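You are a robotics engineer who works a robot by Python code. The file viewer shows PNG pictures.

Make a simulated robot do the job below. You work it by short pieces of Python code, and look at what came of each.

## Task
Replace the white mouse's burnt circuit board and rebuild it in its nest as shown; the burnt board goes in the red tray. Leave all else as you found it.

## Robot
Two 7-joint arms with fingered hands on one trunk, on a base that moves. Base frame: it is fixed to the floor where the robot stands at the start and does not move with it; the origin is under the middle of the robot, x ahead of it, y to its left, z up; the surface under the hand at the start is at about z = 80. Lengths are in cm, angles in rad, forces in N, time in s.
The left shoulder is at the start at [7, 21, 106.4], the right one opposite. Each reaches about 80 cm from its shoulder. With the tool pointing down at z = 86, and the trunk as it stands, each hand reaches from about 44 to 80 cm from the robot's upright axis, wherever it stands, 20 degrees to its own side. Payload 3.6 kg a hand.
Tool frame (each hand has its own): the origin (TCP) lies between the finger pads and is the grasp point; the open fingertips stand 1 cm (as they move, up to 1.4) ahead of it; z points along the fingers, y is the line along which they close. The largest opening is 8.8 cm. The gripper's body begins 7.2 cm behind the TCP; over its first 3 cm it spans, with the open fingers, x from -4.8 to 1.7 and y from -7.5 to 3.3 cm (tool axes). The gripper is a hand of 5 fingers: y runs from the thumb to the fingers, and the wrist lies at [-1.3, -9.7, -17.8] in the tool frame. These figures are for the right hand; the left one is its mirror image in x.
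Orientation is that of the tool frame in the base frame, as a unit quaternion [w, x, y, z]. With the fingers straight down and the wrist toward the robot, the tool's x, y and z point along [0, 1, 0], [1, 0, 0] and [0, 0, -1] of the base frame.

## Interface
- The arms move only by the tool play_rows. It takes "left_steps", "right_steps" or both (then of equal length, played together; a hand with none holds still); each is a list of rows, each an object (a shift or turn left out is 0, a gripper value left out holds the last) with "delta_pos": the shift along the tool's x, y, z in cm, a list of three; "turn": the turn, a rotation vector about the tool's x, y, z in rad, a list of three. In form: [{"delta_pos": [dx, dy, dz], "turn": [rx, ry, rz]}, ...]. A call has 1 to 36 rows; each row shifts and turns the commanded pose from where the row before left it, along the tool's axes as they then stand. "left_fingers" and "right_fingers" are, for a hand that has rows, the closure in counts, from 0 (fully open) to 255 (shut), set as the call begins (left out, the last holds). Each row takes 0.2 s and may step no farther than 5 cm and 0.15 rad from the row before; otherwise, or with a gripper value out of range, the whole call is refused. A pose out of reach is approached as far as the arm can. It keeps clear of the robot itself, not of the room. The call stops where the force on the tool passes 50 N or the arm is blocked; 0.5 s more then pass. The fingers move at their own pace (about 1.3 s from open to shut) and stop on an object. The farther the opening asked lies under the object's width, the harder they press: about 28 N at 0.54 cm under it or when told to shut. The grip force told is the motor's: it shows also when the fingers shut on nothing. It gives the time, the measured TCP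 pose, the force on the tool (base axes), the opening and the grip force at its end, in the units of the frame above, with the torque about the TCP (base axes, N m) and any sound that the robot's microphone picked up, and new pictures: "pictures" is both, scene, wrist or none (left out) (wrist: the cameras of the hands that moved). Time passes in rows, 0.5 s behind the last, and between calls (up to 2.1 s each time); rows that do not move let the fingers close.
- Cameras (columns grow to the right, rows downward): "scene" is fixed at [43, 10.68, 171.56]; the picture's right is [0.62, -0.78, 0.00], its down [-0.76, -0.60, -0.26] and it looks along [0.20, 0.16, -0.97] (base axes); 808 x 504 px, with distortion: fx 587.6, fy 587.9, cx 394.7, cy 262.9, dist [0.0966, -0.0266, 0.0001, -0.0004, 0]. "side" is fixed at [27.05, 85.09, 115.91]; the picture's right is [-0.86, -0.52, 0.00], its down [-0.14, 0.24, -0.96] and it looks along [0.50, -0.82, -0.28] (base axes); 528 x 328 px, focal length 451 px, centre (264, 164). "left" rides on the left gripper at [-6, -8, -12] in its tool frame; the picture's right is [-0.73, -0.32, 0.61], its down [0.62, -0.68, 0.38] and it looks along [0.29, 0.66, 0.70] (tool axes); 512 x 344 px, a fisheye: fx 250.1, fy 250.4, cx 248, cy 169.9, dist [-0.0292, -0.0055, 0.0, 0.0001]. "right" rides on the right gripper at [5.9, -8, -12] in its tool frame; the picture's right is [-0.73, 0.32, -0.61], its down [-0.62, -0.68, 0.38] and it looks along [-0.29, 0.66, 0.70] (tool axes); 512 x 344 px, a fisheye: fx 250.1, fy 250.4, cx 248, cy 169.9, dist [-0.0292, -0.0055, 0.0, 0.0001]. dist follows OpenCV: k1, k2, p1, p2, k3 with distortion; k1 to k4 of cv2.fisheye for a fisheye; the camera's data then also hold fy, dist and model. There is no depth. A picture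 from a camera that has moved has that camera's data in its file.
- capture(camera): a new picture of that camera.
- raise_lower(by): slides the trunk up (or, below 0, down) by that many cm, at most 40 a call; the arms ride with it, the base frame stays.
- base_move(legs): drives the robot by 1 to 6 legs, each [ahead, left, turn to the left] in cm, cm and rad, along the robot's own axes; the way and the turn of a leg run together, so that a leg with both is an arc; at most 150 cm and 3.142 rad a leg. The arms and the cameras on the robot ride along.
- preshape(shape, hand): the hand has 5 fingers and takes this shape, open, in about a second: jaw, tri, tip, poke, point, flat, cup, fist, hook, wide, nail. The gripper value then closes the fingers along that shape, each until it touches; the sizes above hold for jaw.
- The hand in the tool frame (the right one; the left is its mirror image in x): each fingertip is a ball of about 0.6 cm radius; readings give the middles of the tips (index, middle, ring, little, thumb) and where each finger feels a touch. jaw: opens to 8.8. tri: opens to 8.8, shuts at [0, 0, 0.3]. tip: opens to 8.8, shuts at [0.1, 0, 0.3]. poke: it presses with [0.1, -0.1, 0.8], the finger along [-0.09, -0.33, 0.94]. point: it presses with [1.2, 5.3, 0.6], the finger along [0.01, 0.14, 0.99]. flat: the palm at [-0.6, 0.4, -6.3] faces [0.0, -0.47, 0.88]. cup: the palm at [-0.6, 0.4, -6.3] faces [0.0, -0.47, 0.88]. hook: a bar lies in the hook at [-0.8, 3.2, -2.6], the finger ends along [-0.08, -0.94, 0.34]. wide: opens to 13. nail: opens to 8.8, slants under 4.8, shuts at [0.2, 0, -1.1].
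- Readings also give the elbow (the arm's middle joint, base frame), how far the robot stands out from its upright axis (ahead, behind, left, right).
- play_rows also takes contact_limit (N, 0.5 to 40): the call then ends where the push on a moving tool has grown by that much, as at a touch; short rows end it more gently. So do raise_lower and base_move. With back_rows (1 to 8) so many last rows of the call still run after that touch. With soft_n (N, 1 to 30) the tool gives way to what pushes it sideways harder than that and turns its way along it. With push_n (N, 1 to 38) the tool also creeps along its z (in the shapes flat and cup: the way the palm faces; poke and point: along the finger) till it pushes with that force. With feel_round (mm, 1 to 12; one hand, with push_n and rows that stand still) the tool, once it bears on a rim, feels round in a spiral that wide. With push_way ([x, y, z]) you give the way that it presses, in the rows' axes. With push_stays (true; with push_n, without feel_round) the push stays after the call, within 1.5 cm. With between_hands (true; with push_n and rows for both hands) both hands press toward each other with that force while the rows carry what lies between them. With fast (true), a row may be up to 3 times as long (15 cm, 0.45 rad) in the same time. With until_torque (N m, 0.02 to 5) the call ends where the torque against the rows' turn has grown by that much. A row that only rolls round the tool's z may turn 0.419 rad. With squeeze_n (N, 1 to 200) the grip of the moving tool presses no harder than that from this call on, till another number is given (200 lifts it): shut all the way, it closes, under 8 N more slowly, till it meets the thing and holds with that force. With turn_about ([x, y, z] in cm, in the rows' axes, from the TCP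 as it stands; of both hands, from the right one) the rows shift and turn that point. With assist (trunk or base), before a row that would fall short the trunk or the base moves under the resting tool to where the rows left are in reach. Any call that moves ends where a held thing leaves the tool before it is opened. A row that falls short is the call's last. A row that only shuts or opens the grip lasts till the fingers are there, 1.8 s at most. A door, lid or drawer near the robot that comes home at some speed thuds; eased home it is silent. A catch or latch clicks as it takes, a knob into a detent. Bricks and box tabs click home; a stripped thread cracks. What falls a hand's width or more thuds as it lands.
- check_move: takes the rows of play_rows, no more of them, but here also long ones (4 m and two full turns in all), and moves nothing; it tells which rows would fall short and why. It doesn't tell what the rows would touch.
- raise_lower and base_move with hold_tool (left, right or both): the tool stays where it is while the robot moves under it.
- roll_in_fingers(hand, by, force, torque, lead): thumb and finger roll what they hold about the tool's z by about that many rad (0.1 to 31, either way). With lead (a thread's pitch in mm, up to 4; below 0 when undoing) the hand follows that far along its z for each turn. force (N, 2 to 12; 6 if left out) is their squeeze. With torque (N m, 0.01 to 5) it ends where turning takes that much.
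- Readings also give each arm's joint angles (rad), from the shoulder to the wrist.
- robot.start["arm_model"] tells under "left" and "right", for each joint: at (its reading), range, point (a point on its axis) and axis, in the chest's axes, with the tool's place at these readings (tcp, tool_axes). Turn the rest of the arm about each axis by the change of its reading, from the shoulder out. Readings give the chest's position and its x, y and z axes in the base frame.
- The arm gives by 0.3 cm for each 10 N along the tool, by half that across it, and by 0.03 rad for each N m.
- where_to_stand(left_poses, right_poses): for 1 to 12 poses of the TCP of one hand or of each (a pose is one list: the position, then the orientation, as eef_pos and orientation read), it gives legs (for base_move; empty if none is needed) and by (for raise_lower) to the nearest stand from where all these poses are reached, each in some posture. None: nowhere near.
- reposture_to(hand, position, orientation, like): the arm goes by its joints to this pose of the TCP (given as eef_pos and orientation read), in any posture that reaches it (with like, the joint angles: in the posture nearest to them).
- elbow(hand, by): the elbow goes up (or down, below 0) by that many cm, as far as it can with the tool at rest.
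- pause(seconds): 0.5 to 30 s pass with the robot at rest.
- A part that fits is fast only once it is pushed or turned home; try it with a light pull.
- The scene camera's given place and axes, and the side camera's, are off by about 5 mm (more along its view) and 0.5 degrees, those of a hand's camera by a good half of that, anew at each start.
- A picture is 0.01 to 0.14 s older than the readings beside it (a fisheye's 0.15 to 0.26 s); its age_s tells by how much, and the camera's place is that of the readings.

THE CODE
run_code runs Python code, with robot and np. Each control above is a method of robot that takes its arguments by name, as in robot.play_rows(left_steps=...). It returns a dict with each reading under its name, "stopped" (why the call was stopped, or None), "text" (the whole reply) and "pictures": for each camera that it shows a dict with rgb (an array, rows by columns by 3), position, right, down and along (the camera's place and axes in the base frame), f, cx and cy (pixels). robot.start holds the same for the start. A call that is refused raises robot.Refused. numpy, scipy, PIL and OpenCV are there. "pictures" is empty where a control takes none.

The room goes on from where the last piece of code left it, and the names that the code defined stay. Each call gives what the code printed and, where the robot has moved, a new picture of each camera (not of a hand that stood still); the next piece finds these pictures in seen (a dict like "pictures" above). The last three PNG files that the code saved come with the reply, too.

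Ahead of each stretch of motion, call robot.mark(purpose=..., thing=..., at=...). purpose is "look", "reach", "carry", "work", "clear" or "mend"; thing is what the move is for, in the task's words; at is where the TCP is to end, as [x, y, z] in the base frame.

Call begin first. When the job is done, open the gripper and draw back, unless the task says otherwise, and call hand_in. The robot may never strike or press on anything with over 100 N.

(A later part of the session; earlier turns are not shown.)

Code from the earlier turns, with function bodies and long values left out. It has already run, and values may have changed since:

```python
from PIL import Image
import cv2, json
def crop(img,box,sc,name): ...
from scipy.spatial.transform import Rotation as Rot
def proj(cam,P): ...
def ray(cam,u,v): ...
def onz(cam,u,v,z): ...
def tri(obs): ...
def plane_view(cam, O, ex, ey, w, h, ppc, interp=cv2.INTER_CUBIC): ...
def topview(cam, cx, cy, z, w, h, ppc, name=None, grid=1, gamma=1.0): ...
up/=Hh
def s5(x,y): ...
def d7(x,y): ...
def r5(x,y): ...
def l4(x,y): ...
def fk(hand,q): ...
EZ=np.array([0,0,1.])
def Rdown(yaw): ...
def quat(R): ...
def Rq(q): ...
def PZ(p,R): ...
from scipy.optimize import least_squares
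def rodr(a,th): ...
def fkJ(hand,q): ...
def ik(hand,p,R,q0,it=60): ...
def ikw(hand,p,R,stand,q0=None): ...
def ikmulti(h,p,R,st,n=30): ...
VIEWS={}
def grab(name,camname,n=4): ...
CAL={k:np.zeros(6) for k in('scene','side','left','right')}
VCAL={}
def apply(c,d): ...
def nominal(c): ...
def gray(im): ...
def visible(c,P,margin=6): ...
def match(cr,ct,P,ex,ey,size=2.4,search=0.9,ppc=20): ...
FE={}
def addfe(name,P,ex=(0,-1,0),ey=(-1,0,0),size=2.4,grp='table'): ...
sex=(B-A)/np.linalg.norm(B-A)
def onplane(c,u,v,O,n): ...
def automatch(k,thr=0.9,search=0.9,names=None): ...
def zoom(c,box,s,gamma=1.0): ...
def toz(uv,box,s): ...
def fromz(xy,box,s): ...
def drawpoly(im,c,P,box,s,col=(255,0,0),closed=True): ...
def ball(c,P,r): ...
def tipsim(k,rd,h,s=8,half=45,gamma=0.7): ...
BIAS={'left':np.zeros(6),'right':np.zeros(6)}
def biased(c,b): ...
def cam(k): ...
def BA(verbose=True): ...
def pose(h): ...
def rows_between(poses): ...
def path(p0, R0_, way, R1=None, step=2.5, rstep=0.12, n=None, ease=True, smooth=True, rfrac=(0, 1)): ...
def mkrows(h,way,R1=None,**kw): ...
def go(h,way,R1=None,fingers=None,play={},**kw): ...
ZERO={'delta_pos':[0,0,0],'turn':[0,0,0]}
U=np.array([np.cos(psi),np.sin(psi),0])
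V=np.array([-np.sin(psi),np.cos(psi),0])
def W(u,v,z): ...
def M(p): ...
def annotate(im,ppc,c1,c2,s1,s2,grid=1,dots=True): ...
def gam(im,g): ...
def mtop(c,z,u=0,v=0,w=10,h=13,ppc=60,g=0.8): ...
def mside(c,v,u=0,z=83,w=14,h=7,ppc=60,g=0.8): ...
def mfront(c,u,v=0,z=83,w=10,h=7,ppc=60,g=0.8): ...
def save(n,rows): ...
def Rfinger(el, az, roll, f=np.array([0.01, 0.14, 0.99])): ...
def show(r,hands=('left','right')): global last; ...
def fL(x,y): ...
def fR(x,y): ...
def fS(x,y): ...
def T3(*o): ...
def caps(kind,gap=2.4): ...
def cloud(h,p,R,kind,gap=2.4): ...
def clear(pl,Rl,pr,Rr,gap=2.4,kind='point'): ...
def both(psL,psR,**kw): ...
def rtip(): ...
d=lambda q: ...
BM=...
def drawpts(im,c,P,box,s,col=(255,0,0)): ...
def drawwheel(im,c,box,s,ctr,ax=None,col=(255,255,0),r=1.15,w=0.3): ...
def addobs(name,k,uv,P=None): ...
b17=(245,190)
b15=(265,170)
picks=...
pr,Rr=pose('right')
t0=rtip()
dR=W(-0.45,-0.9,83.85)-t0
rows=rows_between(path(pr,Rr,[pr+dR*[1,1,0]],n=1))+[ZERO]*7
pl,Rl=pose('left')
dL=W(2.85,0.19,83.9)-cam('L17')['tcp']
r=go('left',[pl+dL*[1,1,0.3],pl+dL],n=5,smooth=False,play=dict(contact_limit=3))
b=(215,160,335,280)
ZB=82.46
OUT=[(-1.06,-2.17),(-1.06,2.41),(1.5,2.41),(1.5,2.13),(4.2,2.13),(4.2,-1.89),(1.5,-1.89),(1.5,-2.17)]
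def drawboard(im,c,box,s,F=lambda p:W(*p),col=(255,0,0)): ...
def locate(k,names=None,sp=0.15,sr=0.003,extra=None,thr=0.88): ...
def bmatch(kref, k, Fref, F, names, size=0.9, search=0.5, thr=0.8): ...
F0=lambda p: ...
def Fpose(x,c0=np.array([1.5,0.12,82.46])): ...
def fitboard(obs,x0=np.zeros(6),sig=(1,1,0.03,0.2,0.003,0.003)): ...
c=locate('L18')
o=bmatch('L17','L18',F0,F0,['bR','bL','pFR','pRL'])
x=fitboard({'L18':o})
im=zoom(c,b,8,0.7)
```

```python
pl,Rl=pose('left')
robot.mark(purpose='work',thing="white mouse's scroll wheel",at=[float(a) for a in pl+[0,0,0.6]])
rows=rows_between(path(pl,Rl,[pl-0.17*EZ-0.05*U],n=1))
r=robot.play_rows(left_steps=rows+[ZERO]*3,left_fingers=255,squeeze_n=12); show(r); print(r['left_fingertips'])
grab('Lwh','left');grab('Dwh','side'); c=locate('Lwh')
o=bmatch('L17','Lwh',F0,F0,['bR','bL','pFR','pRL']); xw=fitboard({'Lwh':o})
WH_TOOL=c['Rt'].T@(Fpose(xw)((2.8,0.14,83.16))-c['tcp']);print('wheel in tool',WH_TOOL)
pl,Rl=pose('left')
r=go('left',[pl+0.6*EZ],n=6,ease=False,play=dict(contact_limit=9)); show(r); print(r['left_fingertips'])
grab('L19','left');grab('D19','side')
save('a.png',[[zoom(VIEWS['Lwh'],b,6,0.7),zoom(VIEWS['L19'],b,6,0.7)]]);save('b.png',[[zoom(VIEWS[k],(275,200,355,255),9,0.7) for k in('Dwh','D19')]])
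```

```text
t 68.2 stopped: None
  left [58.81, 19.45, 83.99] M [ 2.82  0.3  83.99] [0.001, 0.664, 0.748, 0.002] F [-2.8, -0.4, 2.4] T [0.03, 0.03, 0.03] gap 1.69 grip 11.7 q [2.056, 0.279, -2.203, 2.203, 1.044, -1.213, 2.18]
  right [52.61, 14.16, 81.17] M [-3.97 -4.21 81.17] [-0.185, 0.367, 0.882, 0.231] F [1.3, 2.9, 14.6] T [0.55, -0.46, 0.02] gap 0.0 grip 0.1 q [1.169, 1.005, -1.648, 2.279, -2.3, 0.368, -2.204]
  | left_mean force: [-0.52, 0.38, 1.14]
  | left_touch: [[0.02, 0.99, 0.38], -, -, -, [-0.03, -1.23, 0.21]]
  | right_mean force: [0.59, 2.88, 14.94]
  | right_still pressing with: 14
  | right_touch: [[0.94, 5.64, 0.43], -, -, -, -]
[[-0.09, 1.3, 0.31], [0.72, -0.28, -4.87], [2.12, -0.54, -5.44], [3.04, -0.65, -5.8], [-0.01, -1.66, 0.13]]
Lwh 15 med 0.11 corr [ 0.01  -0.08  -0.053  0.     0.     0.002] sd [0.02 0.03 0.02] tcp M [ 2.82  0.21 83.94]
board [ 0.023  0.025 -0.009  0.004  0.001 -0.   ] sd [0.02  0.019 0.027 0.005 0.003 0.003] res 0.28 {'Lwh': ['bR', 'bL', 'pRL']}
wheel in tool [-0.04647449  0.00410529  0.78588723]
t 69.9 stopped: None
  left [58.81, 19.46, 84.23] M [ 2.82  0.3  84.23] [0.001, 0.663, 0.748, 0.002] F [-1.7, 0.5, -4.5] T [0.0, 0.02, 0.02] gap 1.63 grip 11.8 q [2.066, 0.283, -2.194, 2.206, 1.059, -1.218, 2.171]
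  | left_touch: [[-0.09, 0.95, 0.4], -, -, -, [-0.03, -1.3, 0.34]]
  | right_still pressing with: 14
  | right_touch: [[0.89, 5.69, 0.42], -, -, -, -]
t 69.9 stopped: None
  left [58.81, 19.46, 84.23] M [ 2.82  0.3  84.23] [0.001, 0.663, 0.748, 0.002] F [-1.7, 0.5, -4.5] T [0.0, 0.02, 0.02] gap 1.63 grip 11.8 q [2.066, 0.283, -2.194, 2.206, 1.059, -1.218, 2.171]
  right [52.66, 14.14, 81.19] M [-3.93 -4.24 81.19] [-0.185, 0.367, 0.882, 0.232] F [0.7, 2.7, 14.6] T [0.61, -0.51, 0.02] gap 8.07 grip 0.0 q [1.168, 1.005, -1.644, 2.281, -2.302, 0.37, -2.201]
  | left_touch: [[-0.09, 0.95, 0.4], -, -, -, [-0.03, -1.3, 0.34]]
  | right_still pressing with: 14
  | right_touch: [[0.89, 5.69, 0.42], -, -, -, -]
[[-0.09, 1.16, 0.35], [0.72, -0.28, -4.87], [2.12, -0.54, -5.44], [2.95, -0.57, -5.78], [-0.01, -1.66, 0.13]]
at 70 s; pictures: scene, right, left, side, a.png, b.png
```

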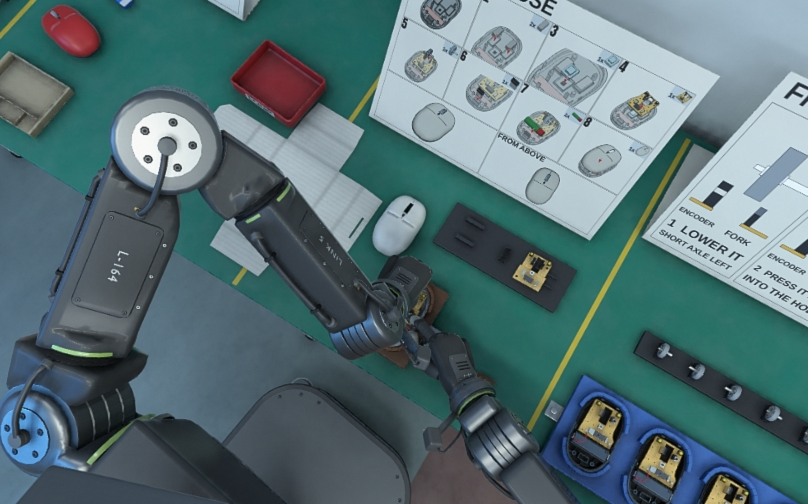

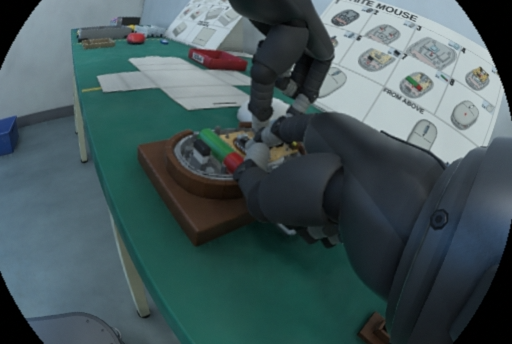

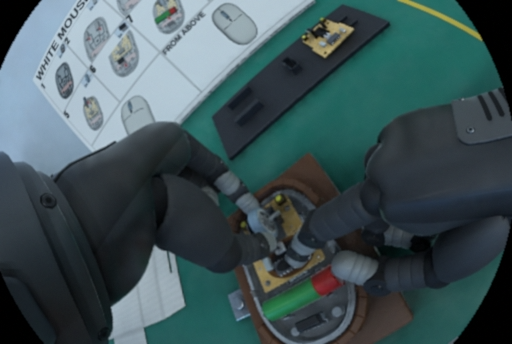

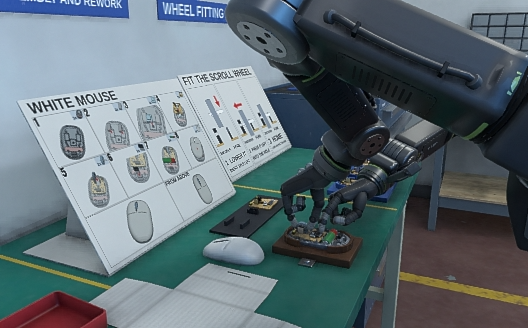

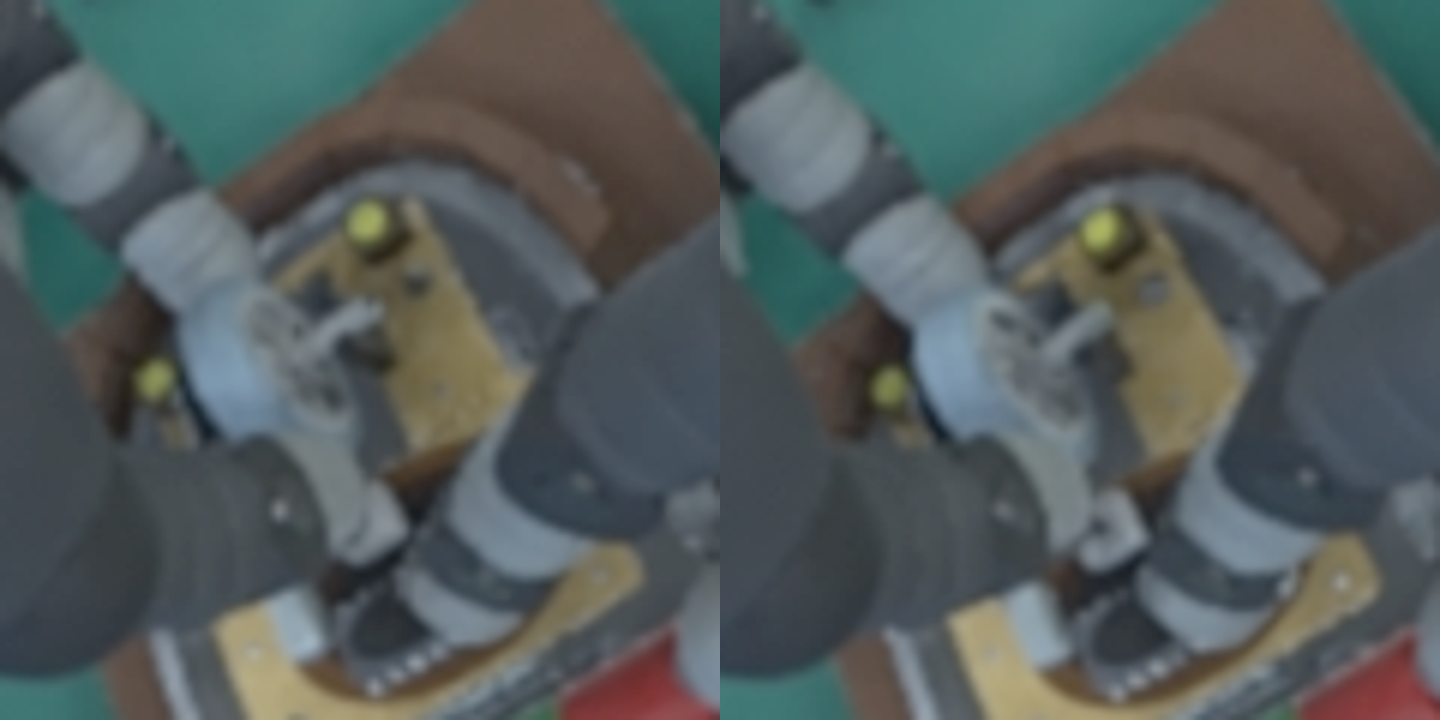

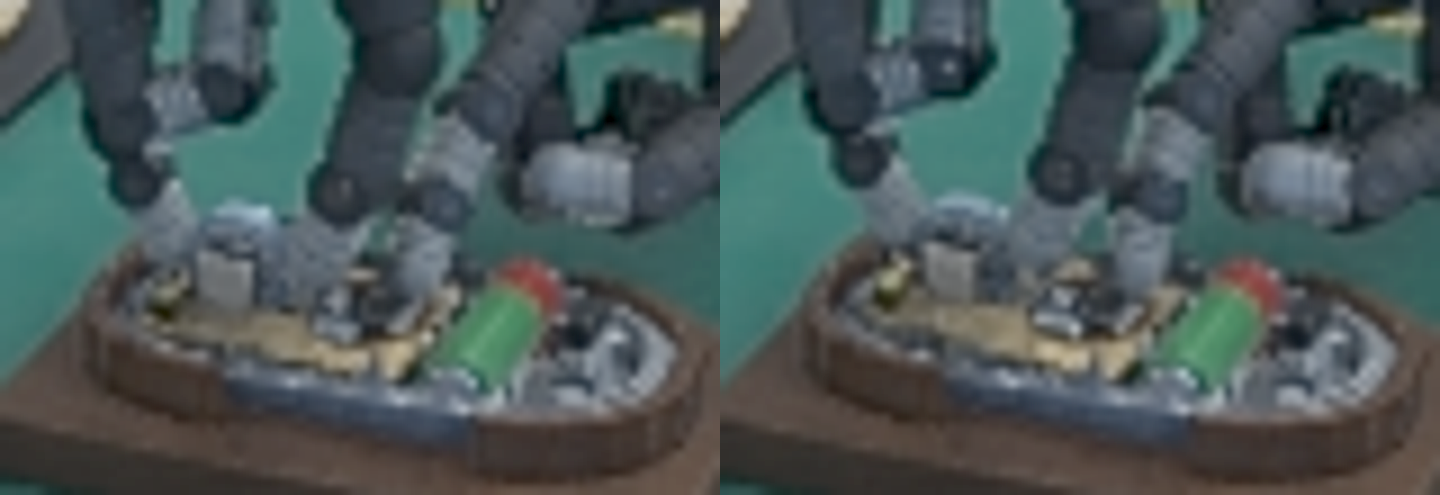

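```python
c=locate('L19')
o=bmatch('Lwh','L19',Fpose(xw),Fpose(xw),['bR','bL','pFR','pRL','RR','RL']); x=fitboard({'L19':o},xw,sig=(.1,.1,0.3,0.02,0.05,0.05))
def flick(k1,k2,z,u=1,v=0,w=9,h=12,ppc=60):
    a=plane_view(cam(k1),W(u,v,z),-V,-U,w,h,ppc);b_=plane_view(cam(k2),W(u,v,z),-V,-U,w,h,ppc)
    return annotate(np.dstack([gam(gray(a),.7),gam(gray(b_),.7),gam(gray(b_),.7)]),ppc,v,u,-1,-1,dots=False)
def flickimg(k1,k2,b,s):
    a=zoom(VIEWS[k1],b,s,.7);b_=zoom(VIEWS[k2],b,s,.7); return np.dstack([gray(a),gray(b_),gray(b_)]).astype(np.uint8)
save('a.png',[flick('Lwh','L19',82.4,u=0,h=13,ppc=80)])
save('b.png',[flickimg('Dwh','D19',(275,200,355,255),16)])
```

```text
L19 15 med 0.11 corr [ 0.065 -0.069  0.021  0.001  0.002  0.001] sd [0.02 0.03 0.02] tcp M [ 2.87  0.23 84.25]
board [ 0.021  0.016  0.05  -0.002 -0.004 -0.041] sd [0.023 0.025 0.05  0.004 0.013 0.011] res 0.15 {'L19': ['bR', 'bL', 'pRL', 'RR', 'RL']}
at 70 s; pictures: a.png, b.png
```

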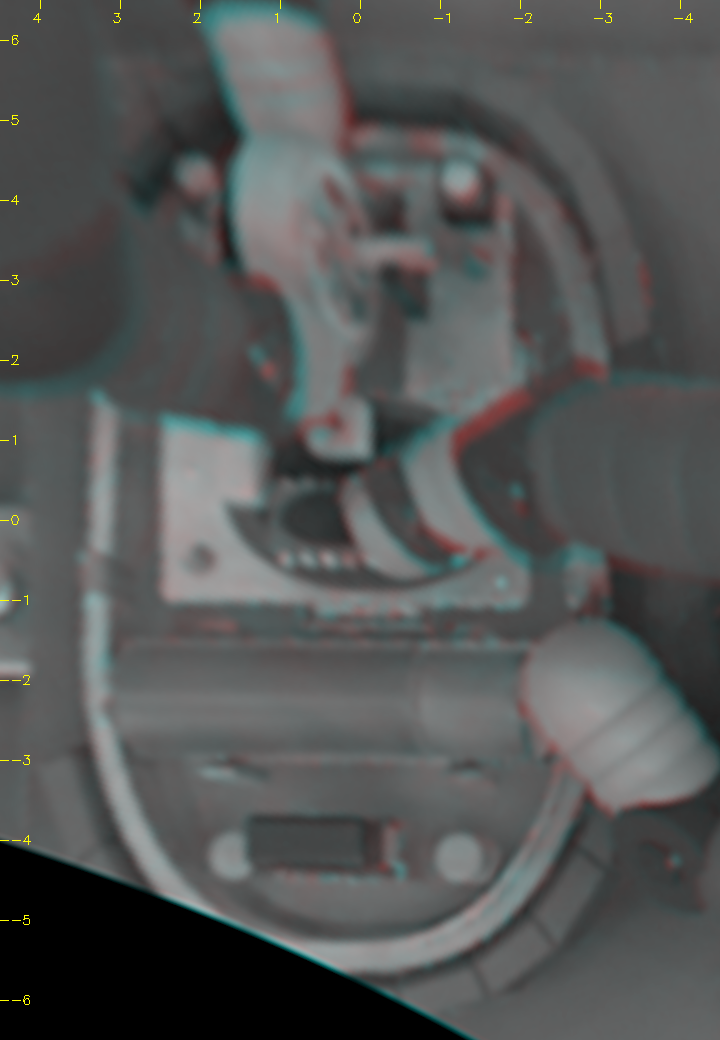

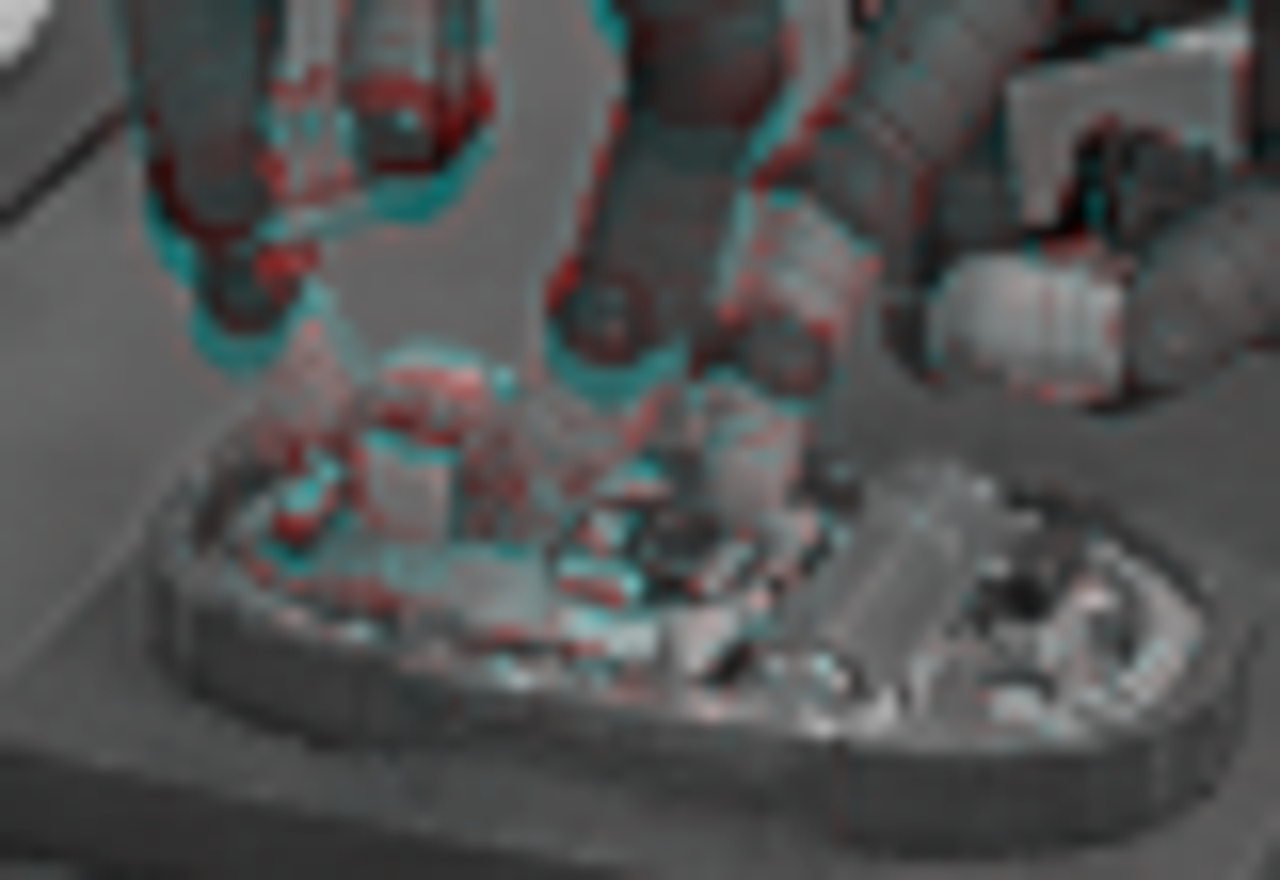

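```python
pr,Rr=pose('right')
r=robot.play_rows(right_steps=[ZERO]*5,push_n=24,push_way=[float(a) for a in Rr.T@-EZ],push_stays=True); show(r)
pl,Rl=pose('left')
r=go('left',[pl+0.4*EZ],n=4,ease=False,play=dict(contact_limit=6,squeeze_n=15)); show(r); print(r['left_fingertips'])
grab('L20','left');grab('D20','side')
save('a.png',[[zoom(VIEWS['L19'],b,6,0.7),zoom(VIEWS['L20'],b,6,0.7)]]);save('b.png',[[zoom(VIEWS[k],(275,200,355,255),9,0.7) for k in('D19','D20')]])
```

```text
t 71.3 stopped: None
  left [58.79, 19.24, 84.78] M [ 2.77  0.09 84.78] [0.001, 0.665, 0.747, 0.003] F [-1.3, 0.5, 7.9] T [0.02, 0.01, -0.02] gap 1.32 grip 4.8 q [2.072, 0.284, -2.189, 2.201, 1.066, -1.215, 2.161]
  right [52.64, 13.85, 80.99] M [-3.98 -4.53 80.99] [-0.184, 0.366, 0.881, 0.238] F [-0.1, -2.6, 23.8] T [0.98, -0.72, -0.12] gap 0.01 grip 0.1 q [1.148, 1.011, -1.639, 2.274, -2.321, 0.349, -2.201]
  | left_mean force: [-0.98, -0.55, 4.69]
  | left_touch: [[0.01, 0.68, 0.76], -, -, -, [0.14, -0.9, 0.58]]
  | right_mean force: [0.28, -1.86, 20.43]
  | right_still pressing with: 24
  | right_touch: [[1.07, 5.38, 0.39], -, -, -, -]
t 72.8 stopped: None
  left [58.89, 19.2, 84.89] M [2.870e+00 4.000e-02 8.489e+01] [0.001, 0.665, 0.747, 0.003] F [0.7, 0.3, 4.6] T [0.02, 0.01, 0.0] gap 1.12 grip 5.0 q [2.075, 0.286, -2.183, 2.201, 1.073, -1.218, 2.157]
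  | left_touch: [[0.11, 0.48, 0.86], -, -, -, [0.21, -0.74, 0.74]]
  | right_still pressing with: 24
  | right_touch: [[1.13, 5.41, 0.29], -, -, -, -]
t 72.8 stopped: None
  left [58.89, 19.2, 84.89] M [2.870e+00 4.000e-02 8.489e+01] [0.001, 0.665, 0.747, 0.003] F [0.7, 0.3, 4.6] T [0.02, 0.01, 0.0] gap 1.12 grip 5.0 q [2.075, 0.286, -2.183, 2.201, 1.073, -1.218, 2.157]
  right [52.66, 13.88, 80.94] M [-3.96 -4.5  80.94] [-0.184, 0.366, 0.881, 0.238] F [-0.3, -2.7, 21.8] T [0.96, -0.72, -0.09] gap 8.06 grip 0.0 q [1.147, 1.012, -1.641, 2.276, -2.323, 0.349, -2.201]
  | left_touch: [[0.11, 0.48, 0.86], -, -, -, [0.21, -0.74, 0.74]]
  | right_still pressing with: 24
  | right_touch: [[1.13, 5.41, 0.29], -, -, -, -]
[[-0.12, 0.57, 0.27], [0.71, -0.32, -4.46], [2.1, -0.52, -5.19], [2.93, -0.62, -5.61], [-0.04, -0.9, 0.12]]
at 73 s; pictures: scene, left, side, a.png, b.png
```

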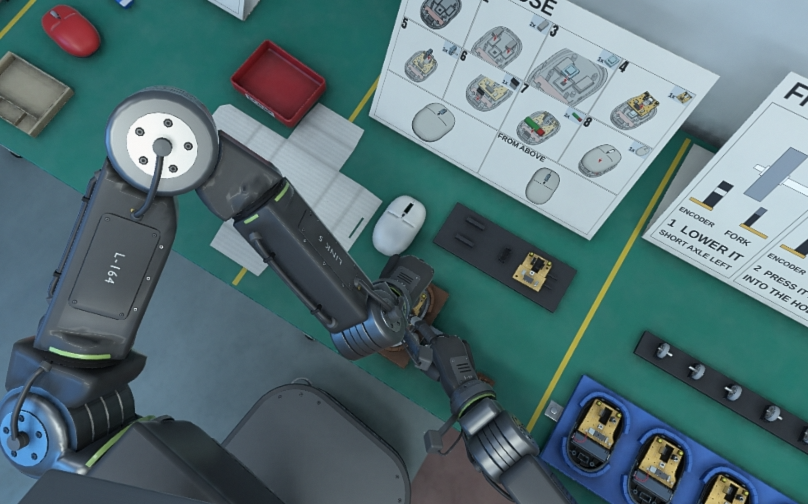

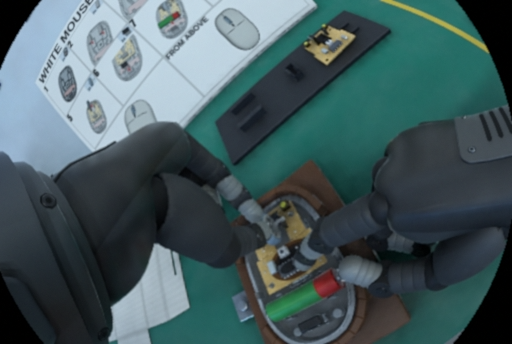

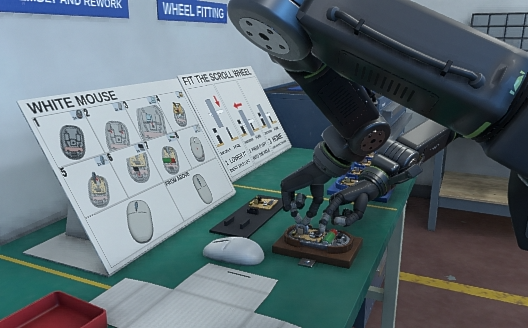

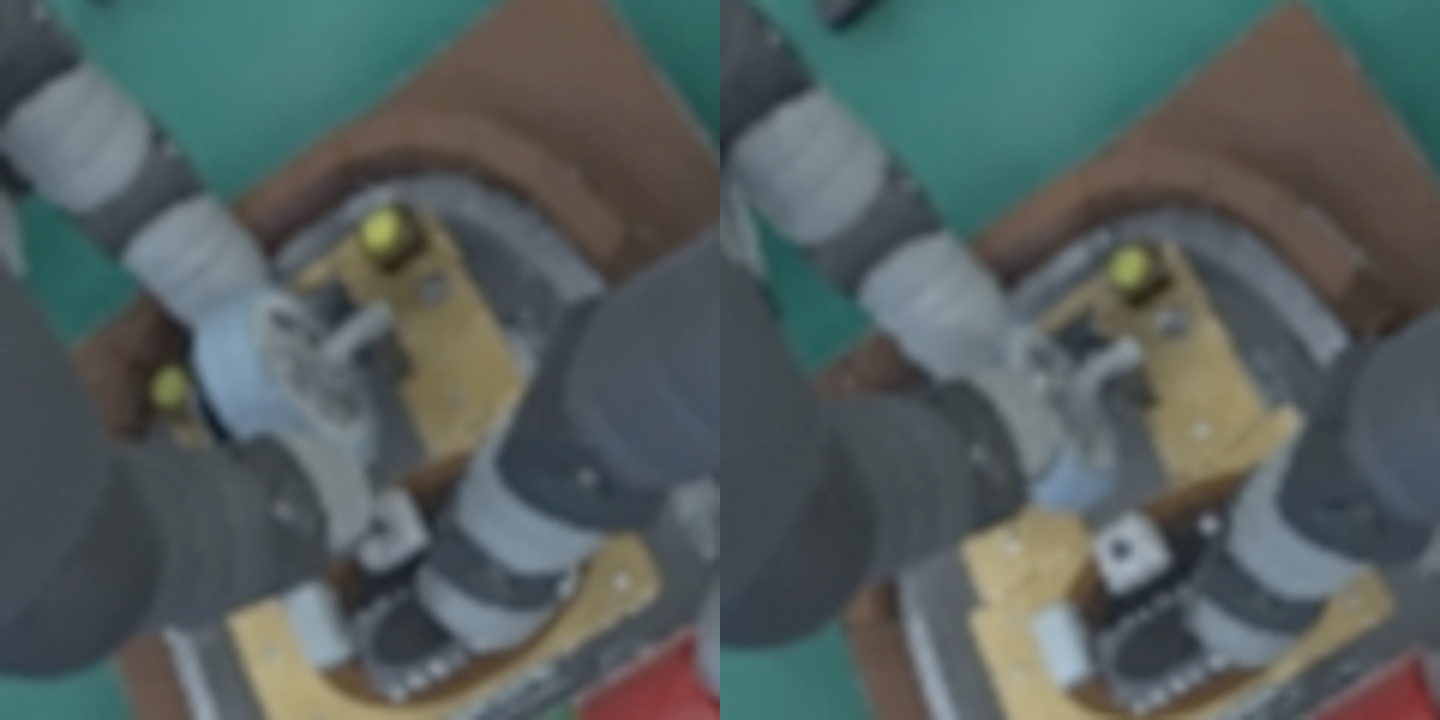

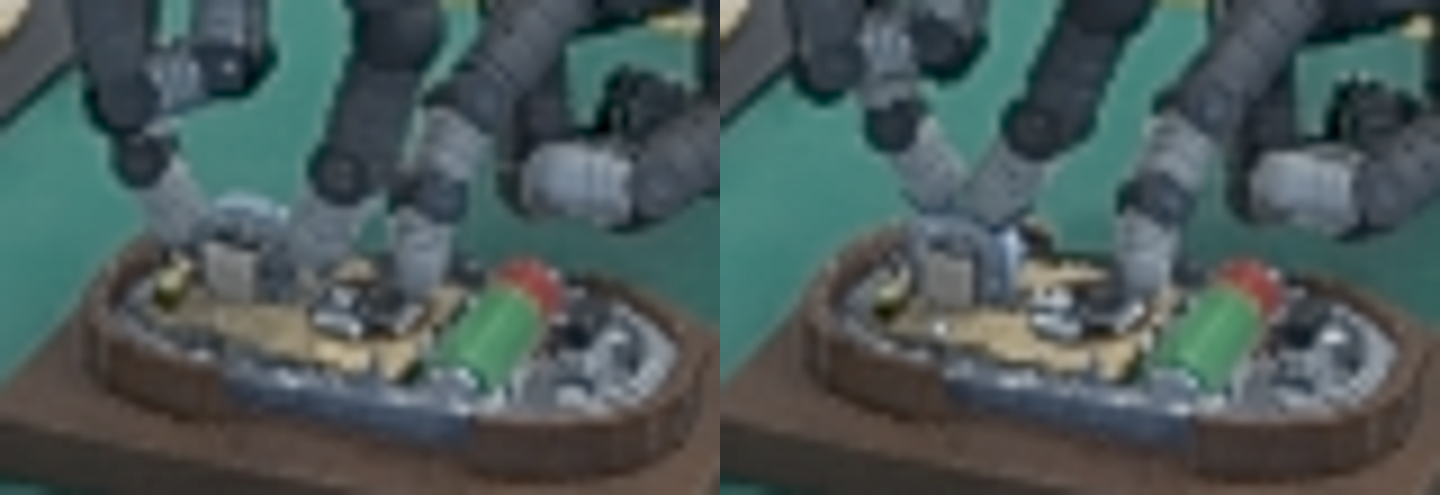

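```python
def signview(k,P,w=7,h=8,ppc=70): 
    im=plane_view(cam(k),P,sex,-up,w,h,ppc).astype(float); lo,hi=np.percentile(im,0.3,axis=(0,1)),np.percentile(im,90,axis=(0,1)); return np.clip((im-lo)/(hi-lo)*235,0,255).astype(np.uint8)
P5=FE['sign6']['P']; P4=FE['sign12']['P']; P7=FE['sign8']['P']
for k in ('L16','L20'): VCAL.pop(k,None); locate(k)
save('a.png',[[signview(k,P5) for k in('S0','L20','R5')],[signview(k,P4+up*0.3) for k in('S0','R1','R5')]])
o=[]
for k in('L20','R1','L12'):
    uv=proj(cam(k),W(18,-13.8,81.8))[0].astype(int); o.append(zoom(VIEWS[k],(uv[0]-22,uv[1]-22,uv[0]+22,uv[1]+22),12,0.55))
o2=[]
for k in('L15','L12','L17'):
    uv=proj(cam(k),W(2.8,0.3,83.2))[0].astype(int); o2.append(zoom(VIEWS[k],(uv[0]-22,uv[1]-22,uv[0]+22,uv[1]+22),12,0.55))
save('b.png',[o,o2])
```

```text
L16 18 med 0.11 corr [ 0.059 -0.112 -0.086 -0.002  0.006 -0.006] sd [0.02 0.03 0.02] tcp M [ 2.650e+00 -4.000e-02  8.622e+01]
L20 17 med 0.07 corr [ 0.032 -0.003  0.071 -0.    -0.002  0.003] sd [0.02 0.03 0.03] tcp M [2.900e+00 3.000e-02 8.496e+01]
at 73 s; pictures: a.png, b.png
```

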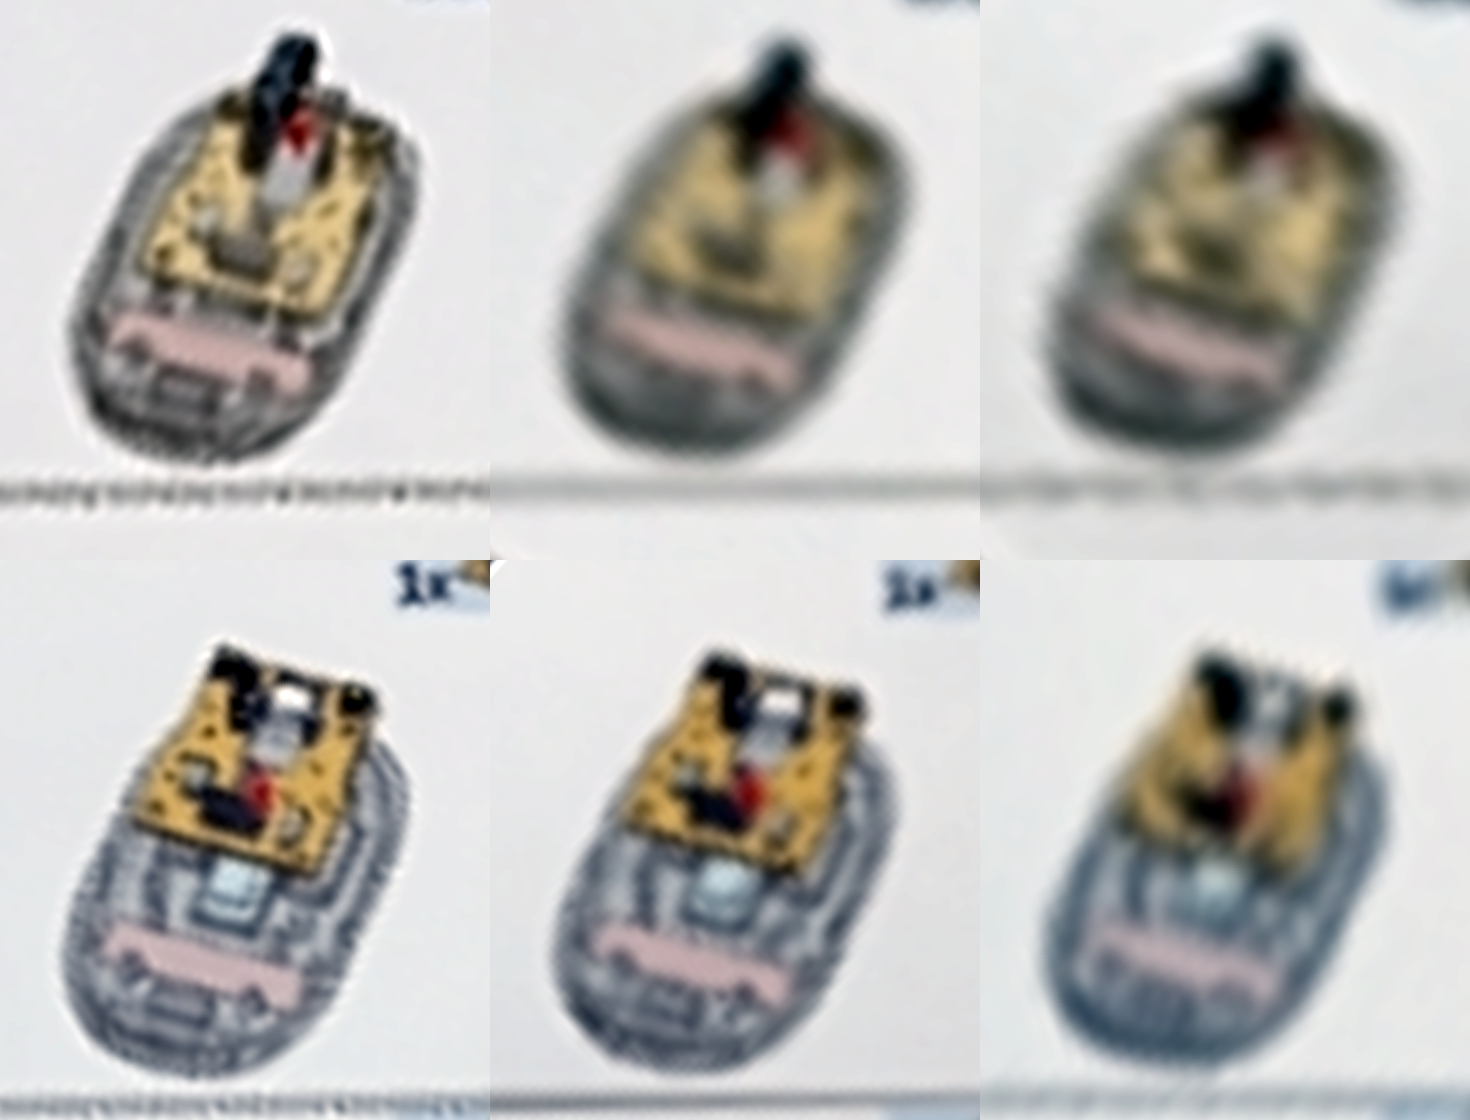

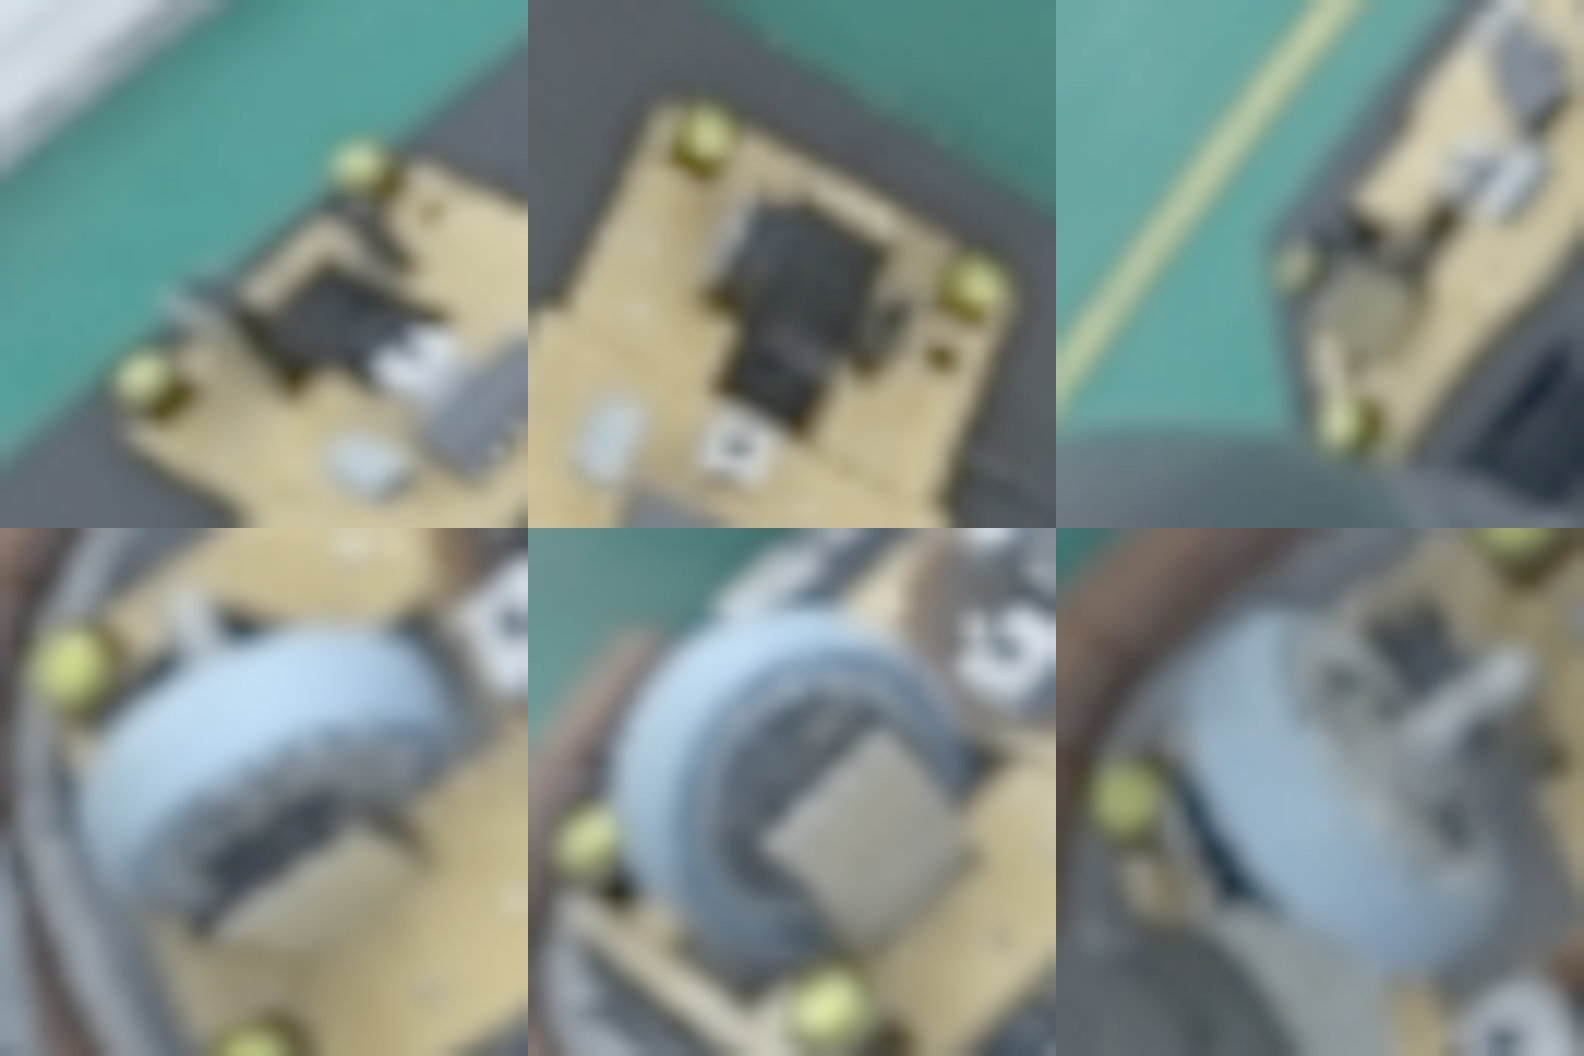

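```python
o=[];P=W(16.9,-8.8,80.7)
for k,hh in(('L20',16),('R1',16),('D0',11),('L12',16),('L16',16),('R0',14)):
    uv=proj(cam(k),P)[0].astype(int); im=zoom(VIEWS[k],(uv[0]-hh,uv[1]-hh,uv[0]+hh,uv[1]+hh),480/(2*hh),1).astype(float)
    g=im.mean(2); lo=np.percentile(g,0.5); med=np.median(g); o.append(np.clip((im-lo)/(med-lo)*150,0,255).astype(np.uint8)); print(k,uv-hh,480/(2*hh))
save('a.png',[o[:3],o[3:]])
def ctop(k,z):
    im=plane_view(cam(k),W(16.9,-8.8,z),-V,-U,5,5,96).astype(float);g=im.mean(2); lo=np.percentile(g,0.5); med=np.median(g)
    return annotate(np.clip((im-lo)/(med-lo)*150,0,255).astype(np.uint8),96,-8.8,16.9,-1,-1)
save('b.png',[[ctop(k,z) for k in('S0','R1','L20')] for z in(80.3,81.0)])
```

```text
L20 [276  57] 15.0
R1 [119 186] 15.0
D0 [240 201] 21.818181818181817
L12 [177 110] 15.0
L16 [279  63] 15.0
R0 [105  46] 17.142857142857142
Traceback (most recent call last):
  File "code48", line 6, in <module>
    save('a.png',[o[:3],o[3:]])
    ~~~~^^^^^^^^^^^^^^^^^^^^^^^
  File "code16", line 23, in save
    rows=[np.hstack(r) if isinstance(r,list) else r for r in rows]; w=max(r.shape[1] for r in rows)
          ~~~~~~~~~^^^
ValueError: all the input array dimensions except for the concatenation axis must match exactly, but along dimension 0, the array at index 0 has size 480 and the array at index 2 has size 479
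at 73 s; pictures: none, as the robot has not moved
```

```python
def save(n,rows):
    def hs(r):
        h=max(a.shape[0] for a in r); return np.hstack([np.pad(a,((0,h-a.shape[0]),(0,0),(0,0))) for a in r])
    rows=[hs(r) if isinstance(r,list) else r for r in rows]; w=max(r.shape[1] for r in rows)
    Image.fromarray(np.vstack([np.pad(r,((0,0),(0,w-r.shape[1]),(0,0))) for r in rows])).save(n)
save('a.png',[o[:3],o[3:]])
def stretch(im):
    im=im.astype(float);g=im.mean(2); lo=np.percentile(g,0.5); med=np.median(g); return np.clip((im-lo)/(med-lo)*150,0,255).astype(np.uint8)
def ctop(k,z): return annotate(stretch(plane_view(cam(k),W(16.9,-8.5,z),-V,-U,4,5,110)),110,-8.5,16.9,-1,-1)
save('b.png',[[ctop(k,z) for k in('S0','R1','L20')] for z in(80.3,81.0)])
```

```text
at 73 s; pictures: a.png, b.png
```

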